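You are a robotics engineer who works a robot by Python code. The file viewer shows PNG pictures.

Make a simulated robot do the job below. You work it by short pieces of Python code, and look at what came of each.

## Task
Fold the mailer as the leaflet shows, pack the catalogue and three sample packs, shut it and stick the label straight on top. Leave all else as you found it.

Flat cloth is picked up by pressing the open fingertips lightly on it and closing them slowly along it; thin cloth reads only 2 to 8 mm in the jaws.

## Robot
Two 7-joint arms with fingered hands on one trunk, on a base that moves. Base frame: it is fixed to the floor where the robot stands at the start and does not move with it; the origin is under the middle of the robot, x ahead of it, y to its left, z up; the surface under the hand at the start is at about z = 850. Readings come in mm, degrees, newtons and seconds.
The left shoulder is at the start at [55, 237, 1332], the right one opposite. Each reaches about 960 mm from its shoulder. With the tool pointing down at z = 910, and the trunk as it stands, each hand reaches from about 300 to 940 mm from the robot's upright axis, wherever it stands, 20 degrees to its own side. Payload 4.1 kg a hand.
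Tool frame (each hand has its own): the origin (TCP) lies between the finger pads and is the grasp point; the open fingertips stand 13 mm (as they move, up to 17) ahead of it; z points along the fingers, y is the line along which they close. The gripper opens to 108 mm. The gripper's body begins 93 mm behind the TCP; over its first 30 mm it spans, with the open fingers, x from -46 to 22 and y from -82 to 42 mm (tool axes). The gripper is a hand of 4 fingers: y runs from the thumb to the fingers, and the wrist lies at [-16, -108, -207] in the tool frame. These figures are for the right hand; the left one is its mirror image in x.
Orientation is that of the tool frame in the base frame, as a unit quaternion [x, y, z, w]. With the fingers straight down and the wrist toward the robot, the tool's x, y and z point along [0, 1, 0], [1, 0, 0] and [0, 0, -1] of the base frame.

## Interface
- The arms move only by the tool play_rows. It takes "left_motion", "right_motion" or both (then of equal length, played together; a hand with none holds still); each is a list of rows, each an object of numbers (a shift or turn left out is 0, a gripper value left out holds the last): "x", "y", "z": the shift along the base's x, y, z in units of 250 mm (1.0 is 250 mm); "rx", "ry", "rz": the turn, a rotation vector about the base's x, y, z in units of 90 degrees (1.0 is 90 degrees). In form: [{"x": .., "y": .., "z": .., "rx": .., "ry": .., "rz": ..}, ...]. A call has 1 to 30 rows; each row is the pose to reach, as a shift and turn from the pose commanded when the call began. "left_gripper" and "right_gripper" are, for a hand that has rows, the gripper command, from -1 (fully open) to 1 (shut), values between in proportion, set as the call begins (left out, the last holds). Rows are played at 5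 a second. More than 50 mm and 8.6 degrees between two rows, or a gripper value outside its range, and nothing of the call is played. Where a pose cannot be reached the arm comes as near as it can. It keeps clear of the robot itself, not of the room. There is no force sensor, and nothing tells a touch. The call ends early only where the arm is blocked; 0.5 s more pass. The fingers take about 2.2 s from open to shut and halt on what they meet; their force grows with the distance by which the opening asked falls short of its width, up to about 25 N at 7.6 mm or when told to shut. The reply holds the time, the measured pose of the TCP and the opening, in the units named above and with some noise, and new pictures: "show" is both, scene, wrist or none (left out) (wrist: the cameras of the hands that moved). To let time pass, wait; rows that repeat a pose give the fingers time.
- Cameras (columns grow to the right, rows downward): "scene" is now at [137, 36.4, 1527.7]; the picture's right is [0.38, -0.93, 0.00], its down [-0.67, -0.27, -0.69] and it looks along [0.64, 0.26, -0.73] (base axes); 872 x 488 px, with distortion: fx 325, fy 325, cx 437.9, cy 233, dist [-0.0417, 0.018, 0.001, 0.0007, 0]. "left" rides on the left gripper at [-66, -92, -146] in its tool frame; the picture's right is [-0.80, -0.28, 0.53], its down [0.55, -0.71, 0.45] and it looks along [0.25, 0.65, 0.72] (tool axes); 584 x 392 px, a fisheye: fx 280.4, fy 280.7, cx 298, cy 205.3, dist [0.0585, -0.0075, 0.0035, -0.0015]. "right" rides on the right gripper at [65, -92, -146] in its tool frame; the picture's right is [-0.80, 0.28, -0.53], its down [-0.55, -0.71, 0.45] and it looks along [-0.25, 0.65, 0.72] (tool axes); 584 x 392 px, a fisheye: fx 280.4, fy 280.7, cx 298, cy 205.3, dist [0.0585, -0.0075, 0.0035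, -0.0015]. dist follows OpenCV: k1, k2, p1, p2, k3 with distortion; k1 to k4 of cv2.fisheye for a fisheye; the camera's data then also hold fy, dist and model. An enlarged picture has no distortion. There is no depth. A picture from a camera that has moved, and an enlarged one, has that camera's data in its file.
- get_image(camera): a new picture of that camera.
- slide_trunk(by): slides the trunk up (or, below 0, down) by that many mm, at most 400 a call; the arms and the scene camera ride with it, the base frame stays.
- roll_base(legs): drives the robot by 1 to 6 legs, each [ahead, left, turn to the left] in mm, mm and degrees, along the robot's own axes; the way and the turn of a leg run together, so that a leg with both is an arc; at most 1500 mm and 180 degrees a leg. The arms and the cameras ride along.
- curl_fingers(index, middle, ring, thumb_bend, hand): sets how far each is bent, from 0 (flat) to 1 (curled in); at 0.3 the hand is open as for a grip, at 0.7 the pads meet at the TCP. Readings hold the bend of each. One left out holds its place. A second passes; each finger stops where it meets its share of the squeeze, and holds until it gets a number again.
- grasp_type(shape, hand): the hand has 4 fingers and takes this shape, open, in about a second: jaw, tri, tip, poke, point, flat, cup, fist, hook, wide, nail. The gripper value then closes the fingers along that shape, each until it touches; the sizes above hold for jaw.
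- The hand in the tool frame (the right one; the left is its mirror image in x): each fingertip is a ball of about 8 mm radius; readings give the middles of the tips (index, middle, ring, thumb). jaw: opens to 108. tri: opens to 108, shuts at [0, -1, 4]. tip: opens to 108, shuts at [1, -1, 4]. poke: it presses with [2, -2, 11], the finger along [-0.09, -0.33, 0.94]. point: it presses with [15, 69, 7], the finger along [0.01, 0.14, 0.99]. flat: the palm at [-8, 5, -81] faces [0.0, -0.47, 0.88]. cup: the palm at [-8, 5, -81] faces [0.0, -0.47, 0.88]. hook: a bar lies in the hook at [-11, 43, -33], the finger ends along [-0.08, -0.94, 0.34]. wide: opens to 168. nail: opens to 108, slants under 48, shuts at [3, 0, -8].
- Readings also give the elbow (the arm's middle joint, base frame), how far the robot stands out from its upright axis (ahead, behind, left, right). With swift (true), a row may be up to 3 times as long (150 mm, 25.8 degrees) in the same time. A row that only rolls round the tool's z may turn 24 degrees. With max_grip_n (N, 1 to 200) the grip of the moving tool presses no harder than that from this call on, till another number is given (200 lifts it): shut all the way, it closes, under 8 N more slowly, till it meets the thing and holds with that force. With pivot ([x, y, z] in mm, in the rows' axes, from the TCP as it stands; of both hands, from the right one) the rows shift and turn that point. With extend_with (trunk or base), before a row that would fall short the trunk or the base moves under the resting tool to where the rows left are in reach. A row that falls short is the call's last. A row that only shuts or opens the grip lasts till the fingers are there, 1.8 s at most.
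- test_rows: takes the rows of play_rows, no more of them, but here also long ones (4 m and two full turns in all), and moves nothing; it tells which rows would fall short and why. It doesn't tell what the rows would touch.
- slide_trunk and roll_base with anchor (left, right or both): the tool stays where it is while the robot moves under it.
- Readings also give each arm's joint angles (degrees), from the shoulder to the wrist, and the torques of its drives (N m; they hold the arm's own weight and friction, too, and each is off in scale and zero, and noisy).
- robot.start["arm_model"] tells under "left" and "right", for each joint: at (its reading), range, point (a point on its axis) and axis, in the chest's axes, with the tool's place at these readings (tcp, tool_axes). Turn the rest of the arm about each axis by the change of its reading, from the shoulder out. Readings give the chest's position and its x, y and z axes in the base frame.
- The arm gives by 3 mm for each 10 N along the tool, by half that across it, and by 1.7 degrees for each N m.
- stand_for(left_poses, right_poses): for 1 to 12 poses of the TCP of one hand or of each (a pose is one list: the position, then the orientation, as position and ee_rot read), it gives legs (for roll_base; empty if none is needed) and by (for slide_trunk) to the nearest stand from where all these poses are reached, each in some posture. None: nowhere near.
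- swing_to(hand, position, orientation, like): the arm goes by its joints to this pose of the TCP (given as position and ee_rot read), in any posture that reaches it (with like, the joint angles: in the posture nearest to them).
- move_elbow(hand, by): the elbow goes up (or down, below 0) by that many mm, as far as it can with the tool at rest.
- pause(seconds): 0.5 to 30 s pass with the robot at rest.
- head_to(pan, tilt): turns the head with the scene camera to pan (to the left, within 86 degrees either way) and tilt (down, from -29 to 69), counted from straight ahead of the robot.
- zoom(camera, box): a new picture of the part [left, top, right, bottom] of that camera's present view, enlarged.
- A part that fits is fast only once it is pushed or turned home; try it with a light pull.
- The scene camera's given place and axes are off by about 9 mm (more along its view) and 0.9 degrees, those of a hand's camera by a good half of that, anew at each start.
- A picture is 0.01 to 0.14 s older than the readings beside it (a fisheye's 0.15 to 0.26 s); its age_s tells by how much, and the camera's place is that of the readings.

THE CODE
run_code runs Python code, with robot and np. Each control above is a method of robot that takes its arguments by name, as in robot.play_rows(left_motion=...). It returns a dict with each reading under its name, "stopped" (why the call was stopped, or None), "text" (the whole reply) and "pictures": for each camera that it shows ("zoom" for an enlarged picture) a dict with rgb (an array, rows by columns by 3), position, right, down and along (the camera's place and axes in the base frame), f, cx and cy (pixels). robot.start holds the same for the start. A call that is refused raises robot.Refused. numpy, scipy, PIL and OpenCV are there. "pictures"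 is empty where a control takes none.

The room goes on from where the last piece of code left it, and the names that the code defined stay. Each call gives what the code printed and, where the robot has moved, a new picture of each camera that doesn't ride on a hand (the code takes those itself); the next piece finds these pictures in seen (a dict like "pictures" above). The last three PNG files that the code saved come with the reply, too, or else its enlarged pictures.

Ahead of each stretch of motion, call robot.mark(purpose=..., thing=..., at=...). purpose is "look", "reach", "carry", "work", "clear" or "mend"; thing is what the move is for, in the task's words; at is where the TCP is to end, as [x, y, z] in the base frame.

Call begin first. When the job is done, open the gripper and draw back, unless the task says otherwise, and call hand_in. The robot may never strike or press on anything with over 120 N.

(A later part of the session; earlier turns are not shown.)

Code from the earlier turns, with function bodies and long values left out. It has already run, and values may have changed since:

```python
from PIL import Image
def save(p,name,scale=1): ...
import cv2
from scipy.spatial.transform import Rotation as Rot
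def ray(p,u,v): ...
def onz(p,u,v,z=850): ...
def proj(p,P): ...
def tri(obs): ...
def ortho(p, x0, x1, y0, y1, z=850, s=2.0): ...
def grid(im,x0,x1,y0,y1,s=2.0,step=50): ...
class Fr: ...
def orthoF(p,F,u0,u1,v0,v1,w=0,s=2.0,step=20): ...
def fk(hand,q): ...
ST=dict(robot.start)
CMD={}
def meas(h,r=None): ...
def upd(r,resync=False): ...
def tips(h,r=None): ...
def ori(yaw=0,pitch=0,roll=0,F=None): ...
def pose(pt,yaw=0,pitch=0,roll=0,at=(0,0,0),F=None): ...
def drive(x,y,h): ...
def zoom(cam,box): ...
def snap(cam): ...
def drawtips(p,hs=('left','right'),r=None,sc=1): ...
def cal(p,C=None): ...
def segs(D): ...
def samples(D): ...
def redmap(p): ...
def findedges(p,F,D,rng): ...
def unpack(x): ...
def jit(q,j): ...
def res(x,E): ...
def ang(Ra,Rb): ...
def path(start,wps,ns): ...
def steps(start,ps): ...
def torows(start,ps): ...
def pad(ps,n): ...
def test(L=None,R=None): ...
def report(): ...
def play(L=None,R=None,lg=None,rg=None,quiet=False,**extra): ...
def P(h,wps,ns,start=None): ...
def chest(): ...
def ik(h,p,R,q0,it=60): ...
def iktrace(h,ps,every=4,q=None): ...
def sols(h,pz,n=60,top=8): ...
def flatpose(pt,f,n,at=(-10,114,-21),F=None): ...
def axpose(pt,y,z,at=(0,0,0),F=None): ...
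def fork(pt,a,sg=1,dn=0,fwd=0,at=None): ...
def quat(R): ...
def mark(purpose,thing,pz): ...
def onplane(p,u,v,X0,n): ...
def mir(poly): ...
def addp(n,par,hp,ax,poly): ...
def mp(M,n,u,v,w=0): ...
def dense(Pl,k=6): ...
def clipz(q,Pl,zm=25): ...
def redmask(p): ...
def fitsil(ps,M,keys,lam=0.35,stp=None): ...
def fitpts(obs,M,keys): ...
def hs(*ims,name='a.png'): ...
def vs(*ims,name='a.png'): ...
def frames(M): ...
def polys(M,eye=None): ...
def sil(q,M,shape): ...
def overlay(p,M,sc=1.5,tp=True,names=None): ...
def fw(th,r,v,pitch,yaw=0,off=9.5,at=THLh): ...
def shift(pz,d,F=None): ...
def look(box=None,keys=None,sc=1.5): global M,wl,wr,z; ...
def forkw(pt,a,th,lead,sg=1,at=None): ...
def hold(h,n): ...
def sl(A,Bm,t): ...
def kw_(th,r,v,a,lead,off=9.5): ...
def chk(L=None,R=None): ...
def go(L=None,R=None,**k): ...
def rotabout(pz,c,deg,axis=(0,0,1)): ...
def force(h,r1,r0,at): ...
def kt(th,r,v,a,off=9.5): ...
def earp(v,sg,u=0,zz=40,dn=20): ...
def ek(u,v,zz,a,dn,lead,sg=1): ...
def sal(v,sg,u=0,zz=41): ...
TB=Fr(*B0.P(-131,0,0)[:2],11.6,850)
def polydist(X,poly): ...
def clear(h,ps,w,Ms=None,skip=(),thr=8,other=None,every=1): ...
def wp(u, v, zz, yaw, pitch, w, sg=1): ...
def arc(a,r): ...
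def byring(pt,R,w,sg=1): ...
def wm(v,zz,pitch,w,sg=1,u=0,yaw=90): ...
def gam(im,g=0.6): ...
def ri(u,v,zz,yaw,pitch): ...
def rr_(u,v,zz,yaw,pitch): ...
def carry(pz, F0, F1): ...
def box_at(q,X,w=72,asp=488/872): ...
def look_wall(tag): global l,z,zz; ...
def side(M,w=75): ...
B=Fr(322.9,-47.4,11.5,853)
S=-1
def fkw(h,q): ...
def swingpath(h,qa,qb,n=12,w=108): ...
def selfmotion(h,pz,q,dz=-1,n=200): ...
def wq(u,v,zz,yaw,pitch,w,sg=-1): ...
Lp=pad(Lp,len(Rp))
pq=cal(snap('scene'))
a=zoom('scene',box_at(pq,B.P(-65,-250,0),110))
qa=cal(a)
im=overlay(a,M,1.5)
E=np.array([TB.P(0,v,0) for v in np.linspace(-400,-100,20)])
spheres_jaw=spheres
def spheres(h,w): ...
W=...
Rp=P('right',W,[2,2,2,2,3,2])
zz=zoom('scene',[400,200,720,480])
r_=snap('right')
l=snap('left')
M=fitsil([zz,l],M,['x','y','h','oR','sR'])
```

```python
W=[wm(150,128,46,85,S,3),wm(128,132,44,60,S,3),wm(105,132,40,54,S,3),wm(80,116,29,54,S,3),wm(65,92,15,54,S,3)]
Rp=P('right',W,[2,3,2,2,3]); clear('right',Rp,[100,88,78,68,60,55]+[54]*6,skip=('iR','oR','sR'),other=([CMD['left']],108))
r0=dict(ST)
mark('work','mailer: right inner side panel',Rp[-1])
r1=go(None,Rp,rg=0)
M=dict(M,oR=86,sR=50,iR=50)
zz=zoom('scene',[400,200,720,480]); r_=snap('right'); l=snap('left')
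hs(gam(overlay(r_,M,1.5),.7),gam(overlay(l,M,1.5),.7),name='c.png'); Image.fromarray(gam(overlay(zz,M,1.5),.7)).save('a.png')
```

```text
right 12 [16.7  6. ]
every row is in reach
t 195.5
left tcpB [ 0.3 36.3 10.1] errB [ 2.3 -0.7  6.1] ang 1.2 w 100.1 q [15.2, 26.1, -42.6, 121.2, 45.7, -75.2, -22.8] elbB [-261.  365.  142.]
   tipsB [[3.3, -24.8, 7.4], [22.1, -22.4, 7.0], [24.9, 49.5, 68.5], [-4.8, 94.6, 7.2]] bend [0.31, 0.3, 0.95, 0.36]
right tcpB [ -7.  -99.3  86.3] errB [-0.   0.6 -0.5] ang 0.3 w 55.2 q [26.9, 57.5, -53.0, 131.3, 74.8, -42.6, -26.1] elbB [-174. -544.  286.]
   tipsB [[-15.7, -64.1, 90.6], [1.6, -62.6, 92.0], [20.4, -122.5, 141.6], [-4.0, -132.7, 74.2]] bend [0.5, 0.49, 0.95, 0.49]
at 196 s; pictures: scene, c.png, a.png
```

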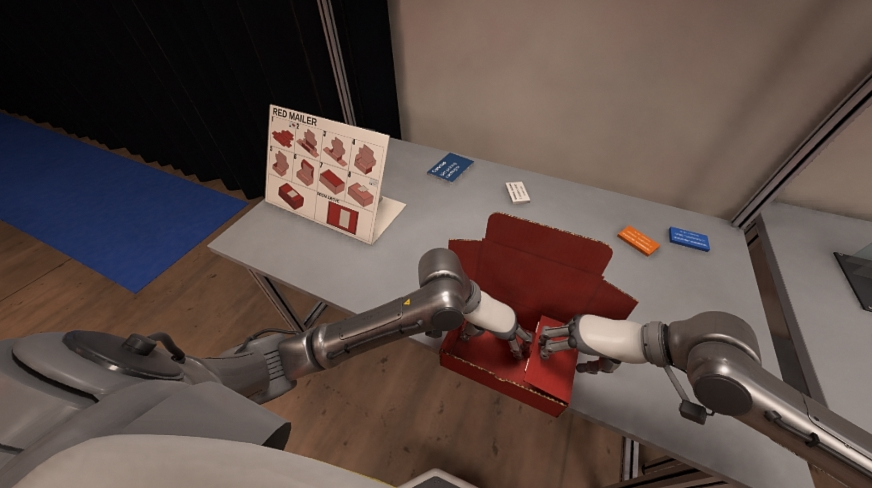

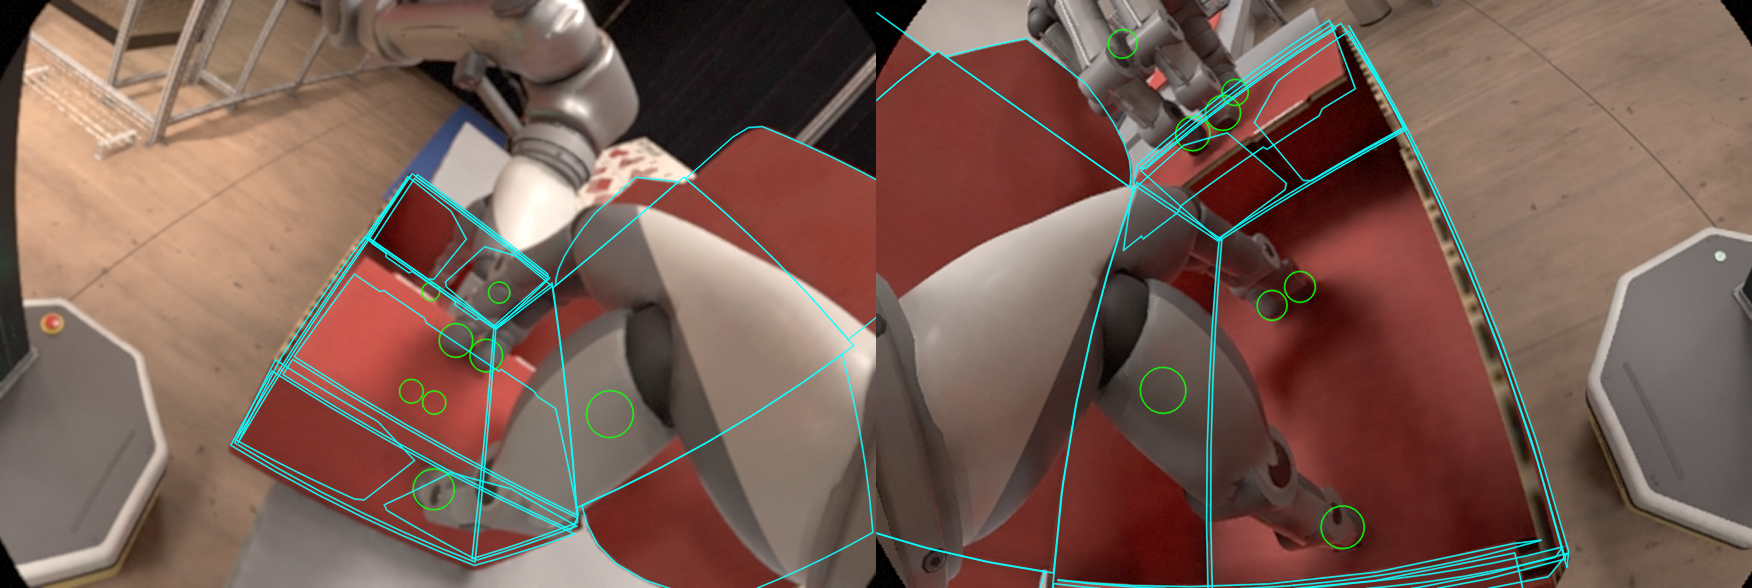

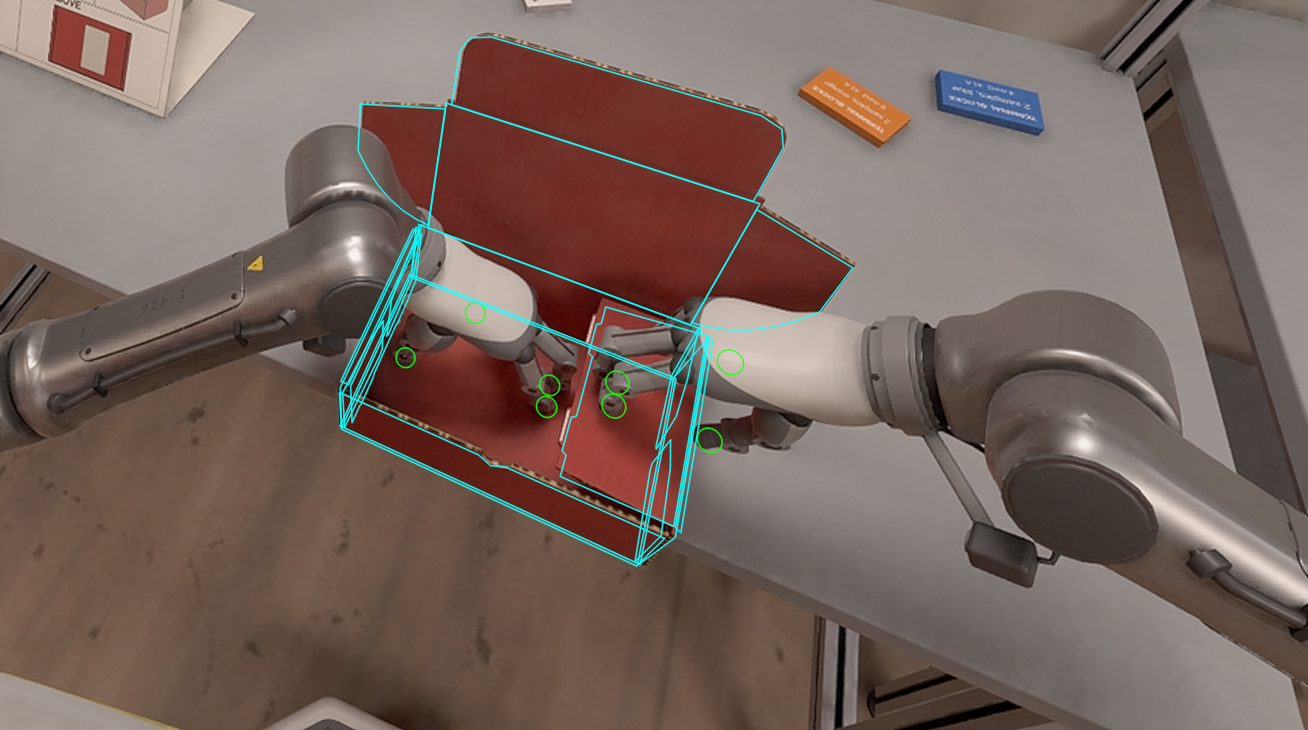

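```python
Rp=P('right',[wm(63,63,7,54,S,4),wm(63,45,3,54,S,5)],[3,2]); clear('right',Rp,54,skip=('iR','oR','sR'),other=([CMD['left']],108))
r0=dict(ST)
r1=go(None,Rp)
e=(meas('right')[0]-CMD['right'][0])@B.R; print(e,force('right',r1,r0,(-10,35,4)))
def sideR(M,w=75):
    l=snap('left'); q=cal(l)
    a=zoom('left',box_at(q,mp(M,'base',-45,-110,8),w,1)); b=zoom('left',box_at(q,mp(M,'base',-60,-113,70),w,1))
    hs(*[cv2.resize(gam(i['rgb'],.6),None,fx=1.4,fy=1.4,interpolation=cv2.INTER_CUBIC) for i in(a,b)],name='a.png'); return l
if e[2]<4:
    T=pose((-3,-115,47),90,0)
    mark('work','mailer: right inner side panel, tabs into slots',T)
    r1=go(None,P('right',[T],[5])+[T]*6,rg=1); print(ST['right_fingertips'],force('right',r1,r0,(0,0,0)))
l=sideR(M)
```

```text
right 5 [9.1 3.1]
every row is in reach
t 199.3
left tcpB [ 0.1 36.3 10.4] errB [ 2.1 -0.7  6.4] ang 1.5 w 100.5 q [15.1, 26.2, -42.5, 121.3, 45.8, -75.0, -22.9] elbB [-263.  368.  140.]
   tipsB [[3.1, -24.8, 8.1], [21.9, -22.4, 7.7], [24.7, 49.9, 68.8], [-4.5, 93.6, 7.1]] bend [0.31, 0.3, 0.95, 0.36]
right tcpB [ -4.2 -96.9  47.6] errB [0.8 1.3 0.4] ang 0.5 w 54.2 q [30.0, 51.8, -58.7, 128.9, 61.7, -53.5, -16.2] elbB [-150. -516.  264.]
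   tipsB [[-12.5, -62.9, 44.7], [5.2, -61.3, 45.2], [23.5, -107.9, 106.4], [-1.2, -132.1, 42.8]] bend [0.5, 0.5, 0.95, 0.49]
[0.79540739 1.25419824 0.43724033] (array([ 0. , -0.1,  1.1]), array([ 1.4, -0.7, -1. ,  0.1, -0.1, -0.3, -0.1]), array([ 1.8, -0.7, -0.6,  0.4, -0.1, -0.1, -0.1]))
right 11 [4.3 0.8]
every row is in reach
t 202.2
left tcpB [ 0.1 36.1 10.2] errB [ 2.1 -0.9  6.2] ang 1.4 w 100.4 q [15.2, 26.1, -42.6, 121.3, 45.7, -75.2, -22.8] elbB [-263.  368.  140.]
   tipsB [[3.0, -25.0, 7.8], [21.8, -22.6, 7.4], [24.7, 49.6, 68.6], [-4.5, 93.4, 7.0]] bend [0.31, 0.3, 0.95, 0.36]
right tcpB [  -2.6 -113.7   47.2] errB [0.4 1.3 0.2] ang 0.5 w 33.4 q [30.6, 53.2, -59.1, 129.2, 61.8, -55.2, -16.0] elbB [-148. -524.  273.]
   tipsB [[-11.8, -87.0, 43.2], [7.4, -87.6, 42.9], [24.9, -120.7, 109.9], [-1.7, -133.1, 45.4]] bend [0.57, 0.57, 0.97, 0.6]
[[9.2, 26.6, 4.2], [-10.0, 26.1, 4.4], [-27.2, -6.6, -62.9], [-1.0, -19.4, 1.7]] (array([ 0.1,  4. , -3.6]), array([ 1.1,  1.6,  0.9,  0.2, -0.2, -0.5, -0.1]), array([ 0.4, -0.3, -0.1,  0.2,  0. , -0.1, -0.1]))
at 203 s; pictures: scene, a.png
```

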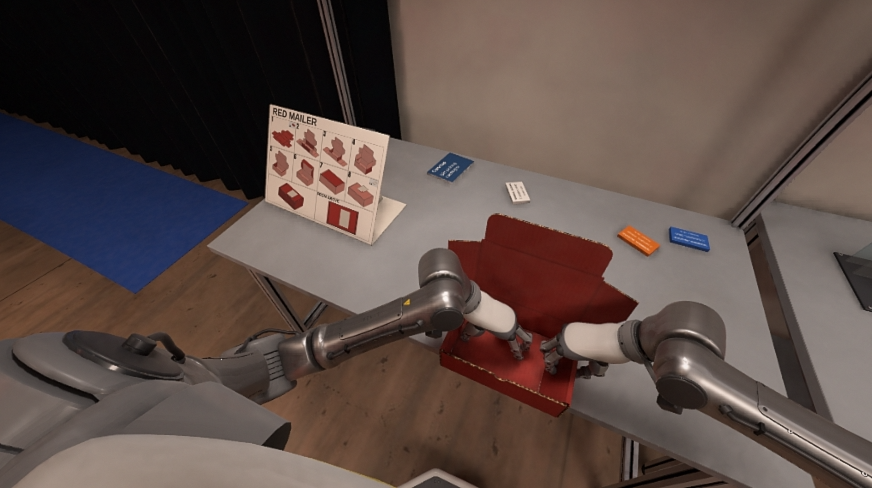

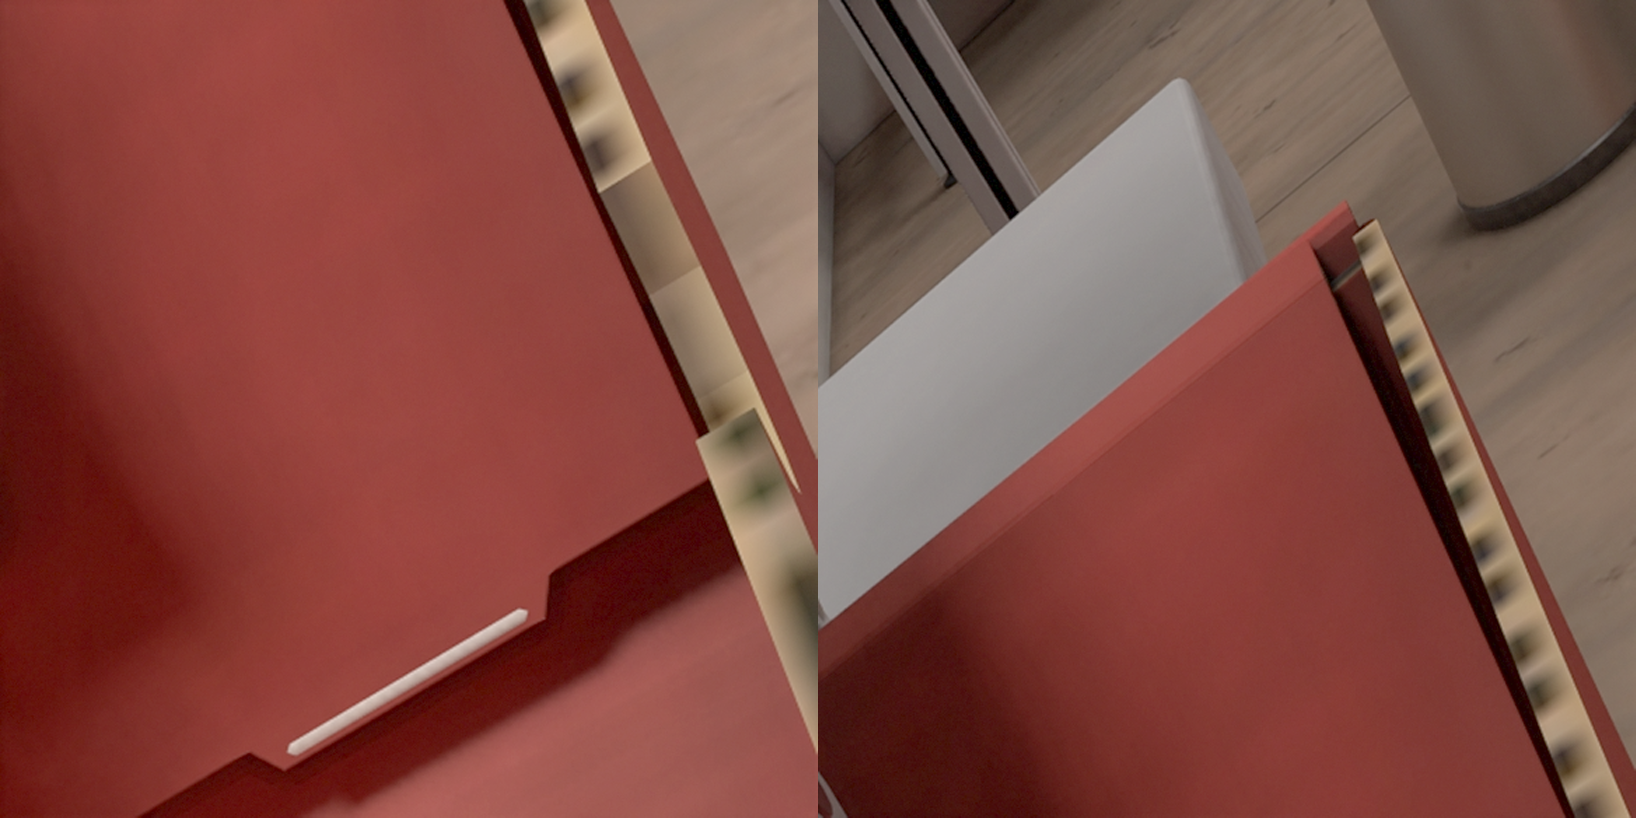

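```python
r=upd(robot.pause(seconds=1.2)); print(ST['t']); report(); print(ST['right_fingertips'])
l=sideR(M)
```

```text
205.8
left tcpB [ 0.2 36.  10. ] errB [ 2.2 -1.   6. ] ang 1.1 w 99.8 q [15.3, 26.1, -42.6, 121.2, 45.7, -75.3, -22.7] elbB [-264.  370.  140.]
   tipsB [[3.1, -25.1, 7.2], [22.2, -23.4, 7.8], [24.8, 49.1, 68.5], [-4.4, 93.3, 7.1]] bend [0.31, 0.3, 0.95, 0.36]
right tcpB [  -2.9 -116.    46.7] errB [ 0.1 -1.  -0.3] ang 0.4 w 18.8 q [30.5, 53.4, -59.0, 129.1, 61.9, -55.1, -16.2] elbB [-153. -521.  278.]
   tipsB [[-12.1, -99.4, 43.5], [6.4, -99.3, 44.2], [24.1, -119.8, 117.5], [-3.0, -129.7, 44.4]] bend [0.64, 0.64, 1.0, 0.64]
[[9.3, 16.5, 3.3], [-9.2, 16.7, 2.6], [-26.7, -3.3, -70.9], [0.1, -13.8, 2.2]]
at 206 s; pictures: scene, a.png
```

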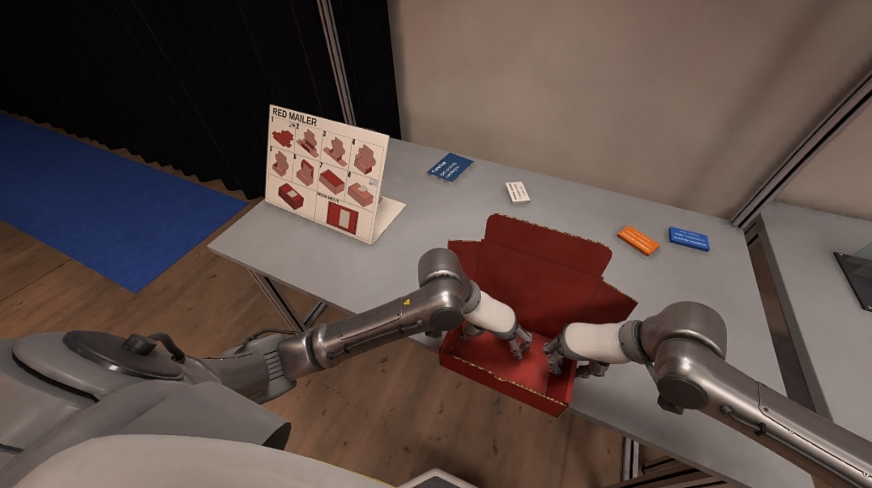

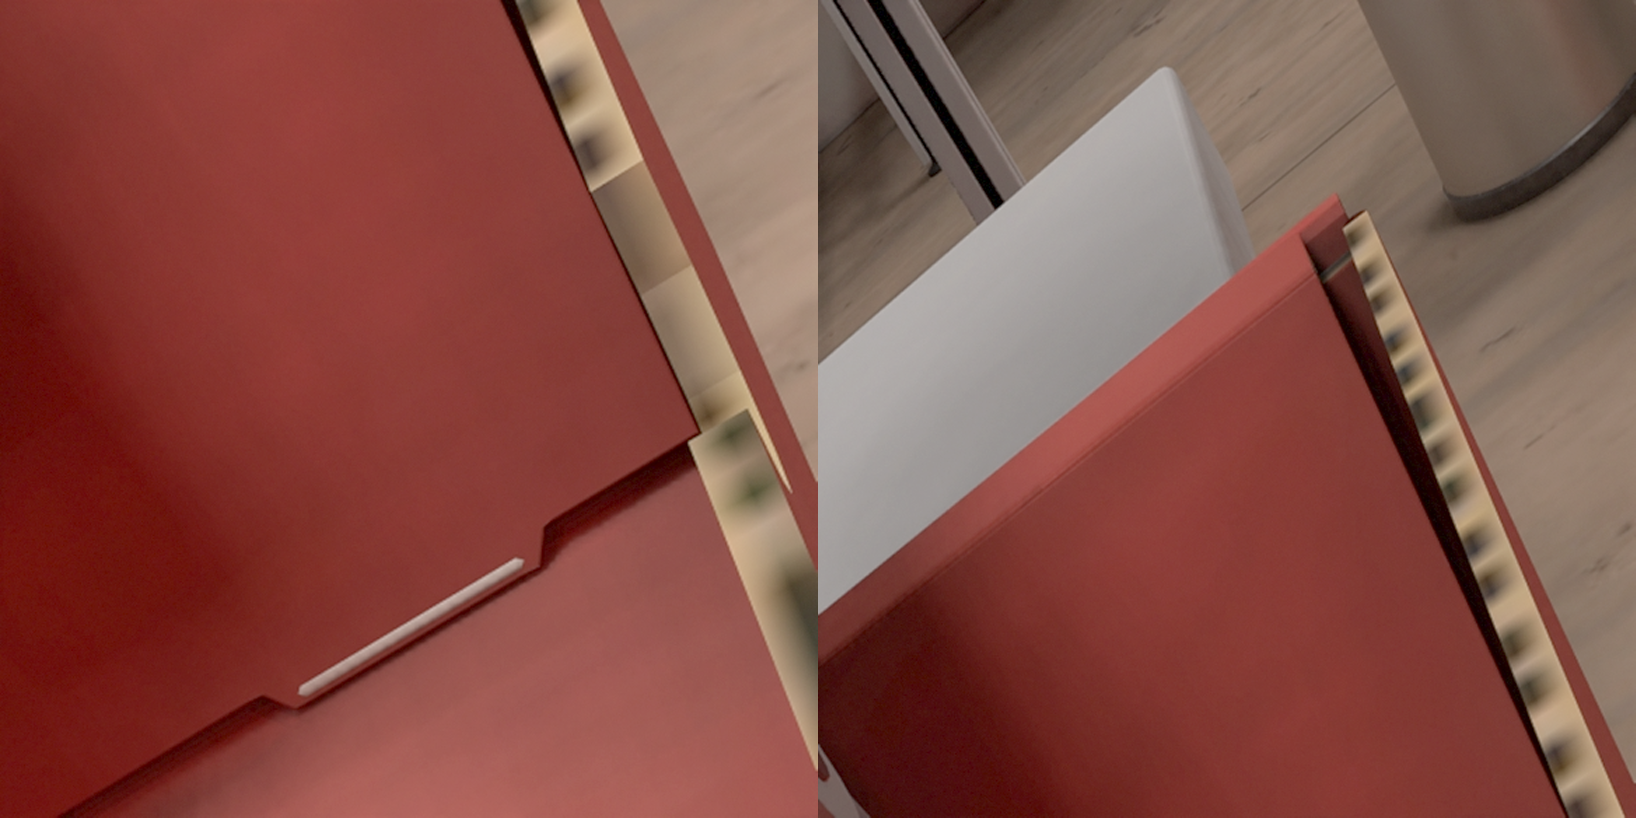

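```python
r=upd(robot.pause(seconds=0.6)); print(ST['t']); report(); print(ST['right_fingertips'])
l=sideR(M)
```

```text
208.8
left tcpB [ 0.3 36.  10.3] errB [ 2.3 -1.   6.3] ang 1.4 w 100.5 q [15.2, 26.2, -42.5, 121.3, 45.9, -75.0, -22.9] elbB [-264.  370.  140.]
   tipsB [[3.4, -25.1, 7.9], [22.4, -22.7, 7.7], [24.8, 49.5, 68.7], [-4.6, 93.3, 7.1]] bend [0.31, 0.3, 0.95, 0.36]
right tcpB [  -2.6 -115.8   46.8] errB [ 0.4 -0.8 -0.2] ang 0.4 w 18.2 q [30.5, 53.4, -59.0, 129.1, 61.8, -55.1, -16.1] elbB [-153. -521.  278.]
   tipsB [[-12.4, -98.5, 42.4], [5.9, -98.5, 43.7], [24.3, -119.5, 117.6], [-2.8, -129.6, 44.5]] bend [0.64, 0.64, 1.0, 0.64]
[[9.8, 17.2, 4.5], [-8.5, 17.3, 3.1], [-26.7, -3.3, -70.9], [0.1, -13.8, 2.2]]
at 209 s; pictures: scene, a.png
```

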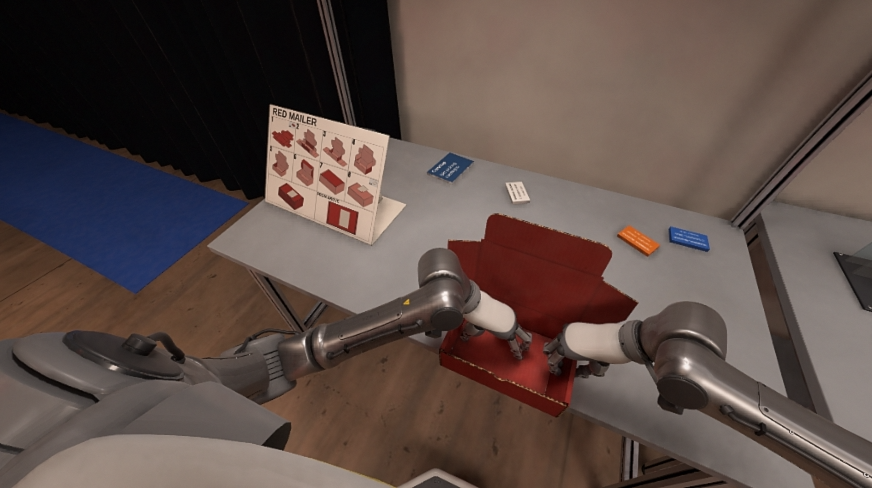

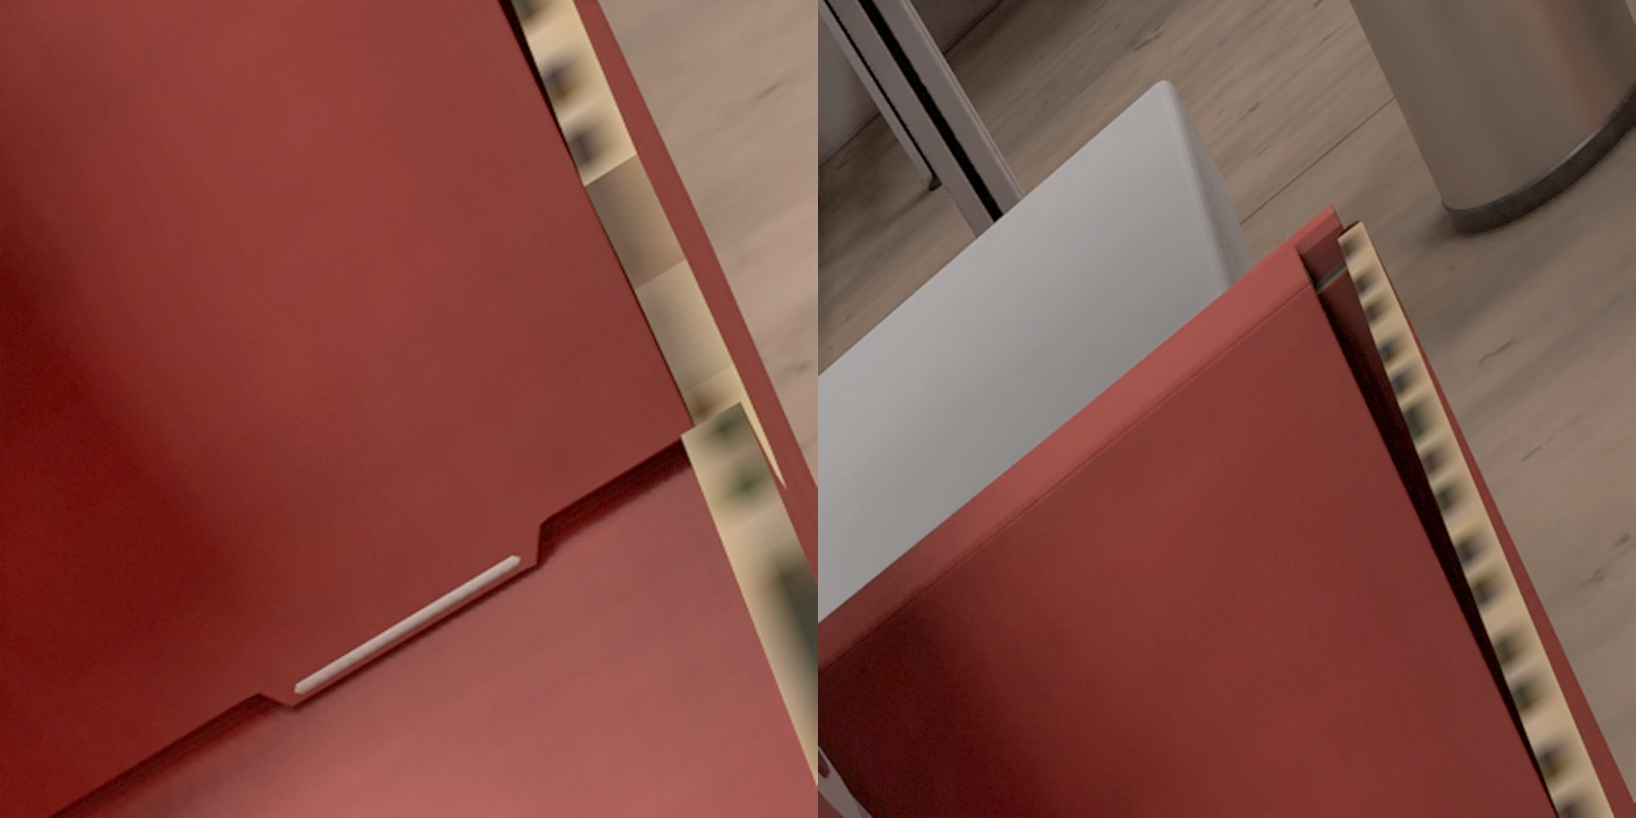

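```python
T0=pose((-3,-116,47),90,0); c=T0[0]+T0[1]@np.array([0,-3,3.])
Rr=B.R@Rot.from_euler('y',-8,degrees=True).as_matrix()@B.R.T@pose((0,0,0),90,16)[1]
T=(c-Rr@np.array([0,-3,3.])+[0,0,1.5],Rr)
print(B.inv(T[0]+T[1]@np.array([-27,19,-42.])),B.inv(T0[0]+T0[1]@np.array([-27,19,-42.])))
mark('work','mailer: right inner side panel, tabs into slots',T)
r1=go(None,P('right',[T],[4])+[T]*2); print(ST['right_fingertips'],force('right',r1,r0,(0,0,0)))
l=sideR(M)
```

```text
[  16.87310944 -110.2559237    98.09848525] [ 24. -97.  89.]
right 6 [0.9 5.5]
every row is in reach
t 211.1
left tcpB [ 0.2 36.  10.1] errB [ 2.2 -1.   6.1] ang 1.3 w 99.9 q [15.2, 26.2, -42.6, 121.3, 45.9, -75.2, -22.9] elbB [-264.  370.  140.]
   tipsB [[2.9, -25.1, 7.5], [21.9, -22.8, 7.4], [24.8, 49.3, 68.5], [-4.8, 94.6, 7.3]] bend [0.31, 0.3, 0.95, 0.36]
right tcpB [  -4.8 -118.2   45.3] errB [-1.2 -1.3 -3.9] ang 0.5 w 17.4 q [22.1, 58.6, -55.9, 129.5, 67.2, -35.8, -33.1] elbB [-199. -558.  278.]
   tipsB [[-14.2, -102.4, 44.1], [4.2, -102.4, 47.4], [12.6, -140.4, 115.7], [-5.2, -128.7, 41.0]] bend [0.64, 0.64, 1.0, 0.64]
[[9.5, 15.3, 4.2], [-9.2, 15.5, 3.4], [-26.7, -3.3, -70.9], [1.0, -11.2, 1.3]] (array([  1.1, -10.2,  -4.1]), array([ 1.3, -4.1,  0.8,  4.4,  1. ,  2.2,  0. ]), array([-0.9,  1.6,  0.1, -0.2,  0.3,  0.2, -0.2]))
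at 212 s; pictures: scene, a.png
```

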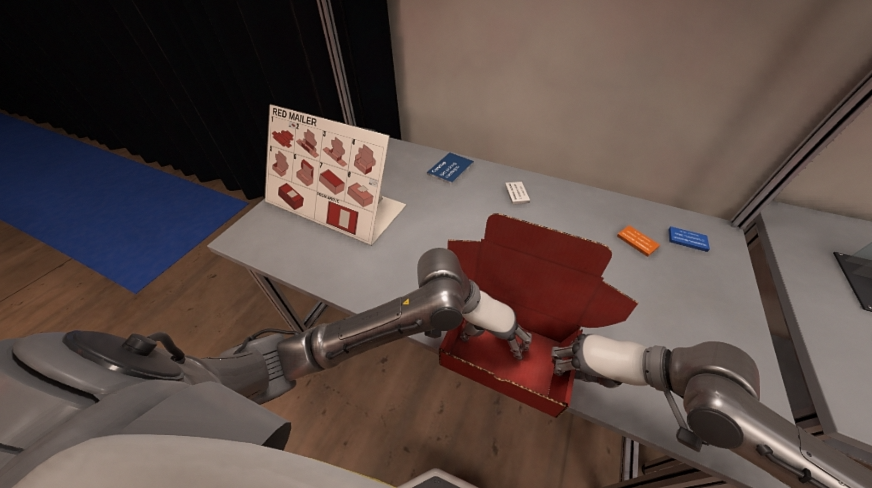

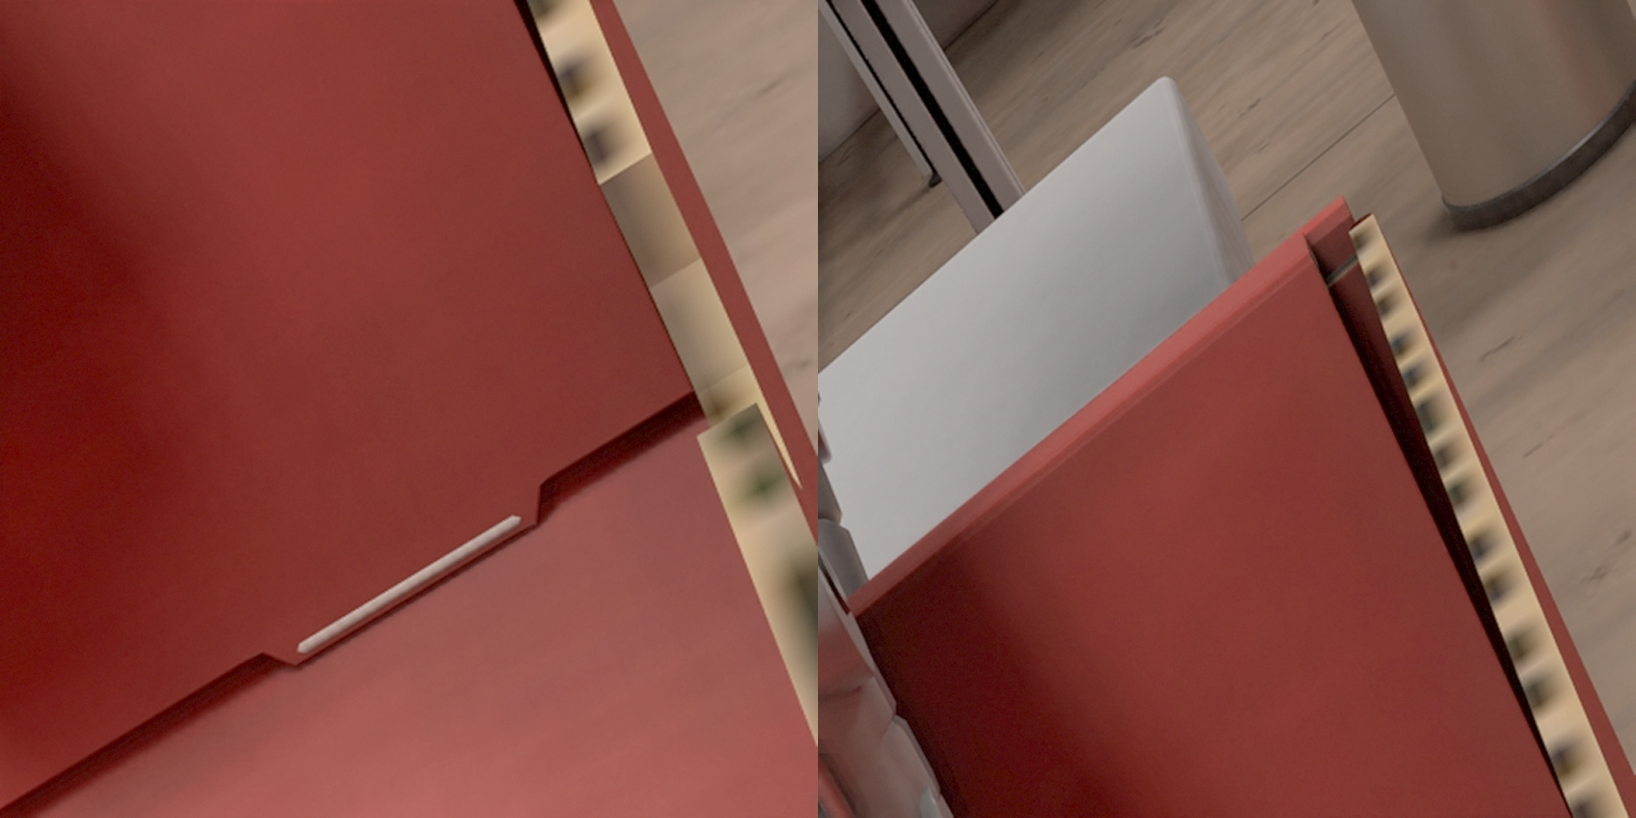

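```python
Ta=shift(CMD['right'],(0,0,-14)) if False else (CMD['right'][0]+[0,0,-14.],CMD['right'][1])
mark('mend','mailer: right inner side panel, tabs into slots',Ta)
r1=go(None,P('right',[Ta],[3]),rg=1-2*22/108); print(ST['right_fingertips'])
l=sideR(M)
```

```text
right 3 [5.9 0. ]
every row is in reach
t 212.8
left tcpB [-0.1 36.3 10.3] errB [ 1.9 -0.7  6.3] ang 1.4 w 100.2 q [15.3, 26.2, -42.6, 121.1, 46.0, -75.1, -23.0] elbB [-264.  370.  140.]
   tipsB [[2.6, -24.8, 7.9], [22.6, -22.6, 7.6], [24.6, 49.7, 68.7], [-5.6, 93.6, 7.1]] bend [0.31, 0.3, 0.95, 0.36]
right tcpB [  -3.  -115.3   37.8] errB [0.5 1.6 2.6] ang 0.3 w 23.7 q [21.7, 57.8, -56.5, 128.3, 66.9, -34.9, -34.4] elbB [-201. -556.  275.]
   tipsB [[-12.5, -97.0, 37.5], [6.0, -97.2, 40.2], [13.9, -137.8, 108.2], [-2.3, -130.2, 32.2]] bend [0.63, 0.63, 1.0, 0.61]
[[9.3, 17.9, 4.0], [-9.4, 17.7, 3.9], [-26.7, -3.3, -70.9], [0.1, -15.9, 1.4]]
at 213 s; pictures: scene, a.png
```

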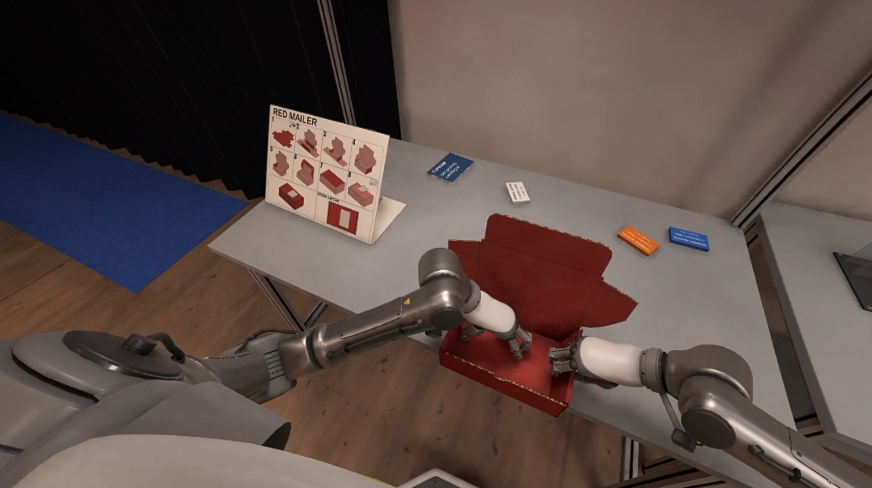

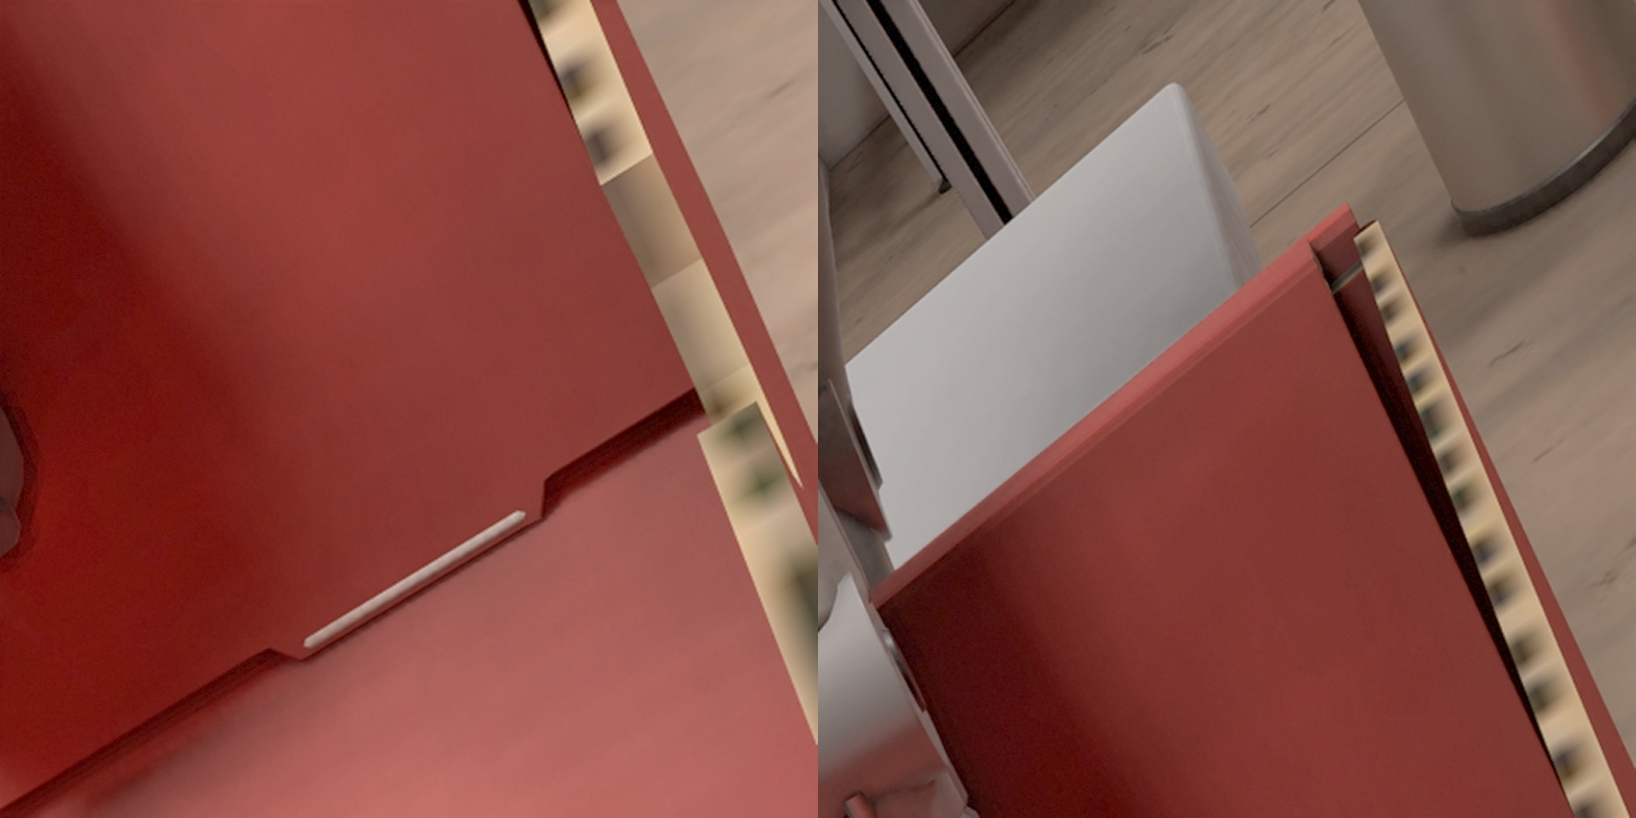

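```python
c=CMD['right'][0]+CMD['right'][1]@np.array([0,-8,3.])
Rr=B.R@Rot.from_euler('y',-8,degrees=True).as_matrix()@B.R.T@pose((0,0,0),90,26)[1]
Tb=(c-Rr@np.array([0,-8,3.])+[0,0,4]+B.R@[0,-2,0],Rr)
mark('work','mailer: right inner side panel, tabs into slots',Tb)
r1=go(None,hold('right',4)+P('right',[Tb],[4])+[Tb]*2,rg=1); print(ST['right_fingertips'],force('right',r1,r0,(0,0,0)))
l=sideR(M)
```

```text
right 10 [1.8 3.1]
every row is in reach
t 215.8
left tcpB [ 0.1 36.5 10. ] errB [ 2.1 -0.5  6. ] ang 1.1 w 99.9 q [15.3, 26.1, -42.7, 121.2, 45.8, -75.4, -22.7] elbB [-262.  367.  138.]
   tipsB [[2.9, -24.6, 7.2], [22.2, -23.8, 6.9], [24.8, 49.6, 68.4], [-5.5, 93.7, 7.1]] bend [0.31, 0.3, 0.95, 0.36]
right tcpB [  -4.7 -119.5   39.6] errB [-1.   0.5 -0.7] ang 0.5 w 14.5 q [21.9, 60.8, -55.6, 124.7, 92.6, -26.4, -58.1] elbB [-206. -567.  293.]
   tipsB [[-13.9, -105.9, 41.2], [4.6, -105.1, 43.0], [13.1, -152.8, 103.9], [-4.9, -131.4, 33.1]] bend [0.65, 0.65, 1.0, 0.63]
[[8.8, 13.5, 3.3], [-9.8, 13.8, 4.4], [-26.9, -3.6, -69.5], [1.2, -13.5, 0.6]] (array([ 5.1,  4.5, -3. ]), array([-3.4,  3.1, -1.3,  0.5,  1. , -0.6,  0.2]), array([-1.9,  1.6, -0.1, -0.6,  0.5,  0.4, -0. ]))
at 216 s; pictures: scene, a.png
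```

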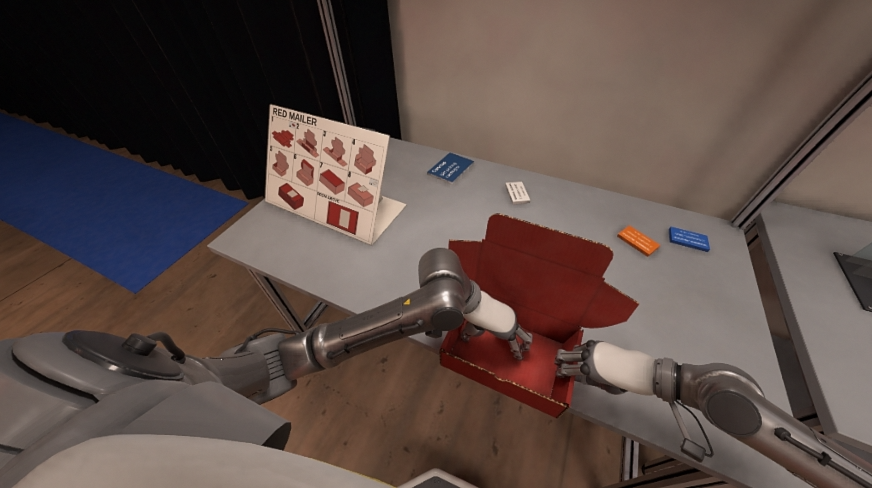

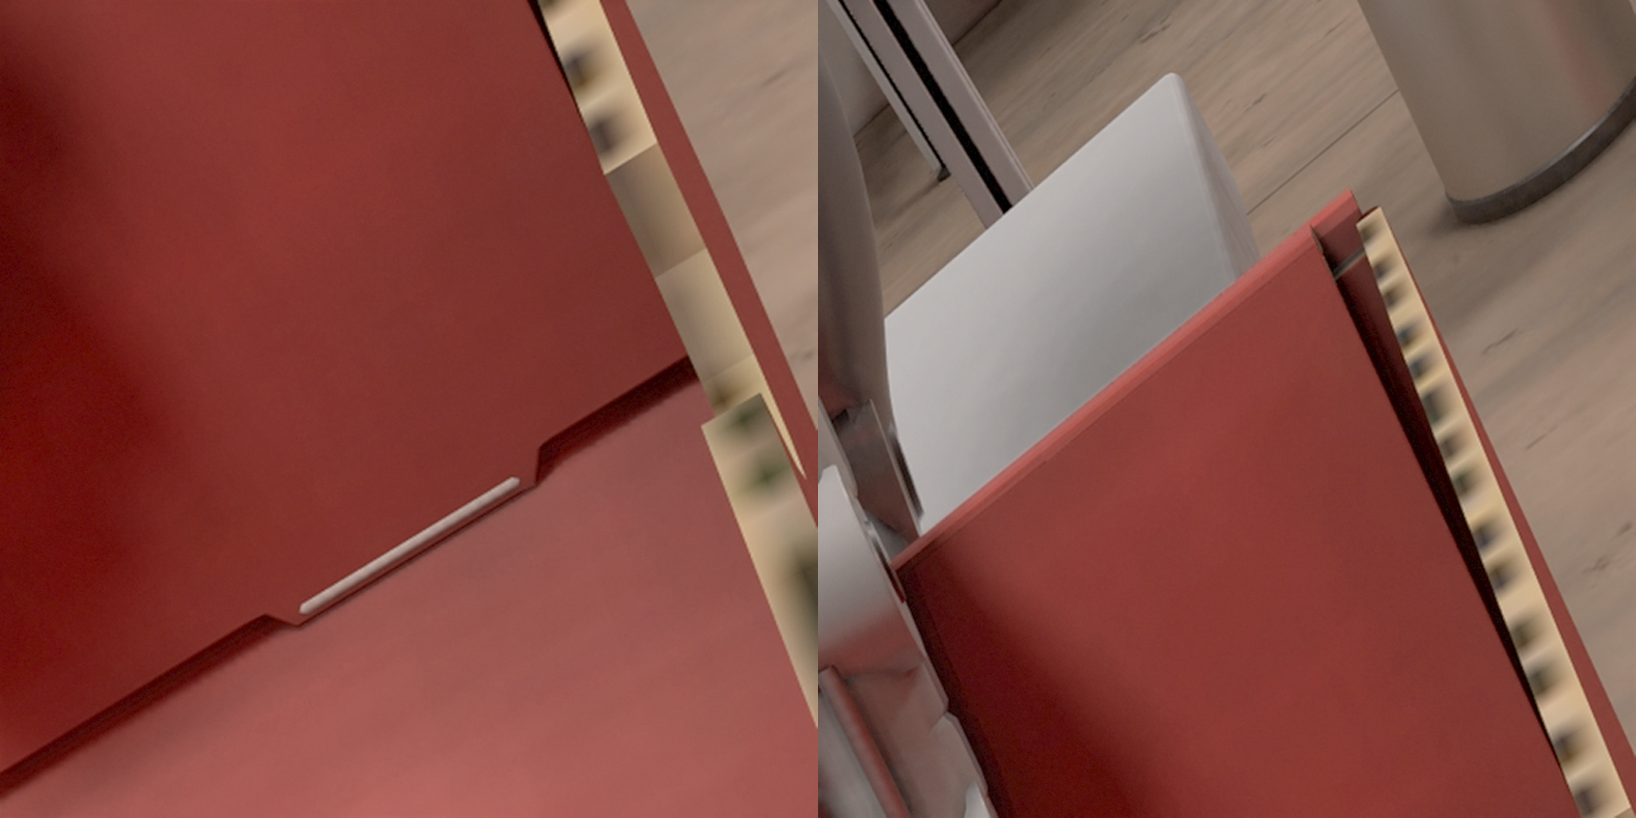

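```python
l=sideR(M); zz=zoom('scene',[400,200,720,480])
M=dict(M,oR=90,sR=65,iR=108)
M=fitsil([zz,l],M,['x','y','h'])
q=cal(l); a=zoom('left',box_at(q,mp(M,'base',-40,-110,25),120,1))
im=overlay(a,M,1.5,tp=False,names=['iR','oR','F','base'])
qa=cal(a)
for v in(-110,-115):
    E=np.array([mp(M,'base',u,v,0) for u in(-55,-25)]); cv2.polylines(im,[np.int32(((proj(qa,E)+.5)*1.5-.5)*16)],False,(255,255,0),1,cv2.LINE_AA,4)
z=zoom('scene',box_at(cal(snap('scene')),mp(M,'base',-20,-110,35),100))
hs(gam(im,.7),gam(z['rgb'],.6),name='c.png')
```

```text
{'x': 321.4, 'y': -47.2, 'h': 10.8} 0.3183
at 222 s; pictures: a.png, c.png
```

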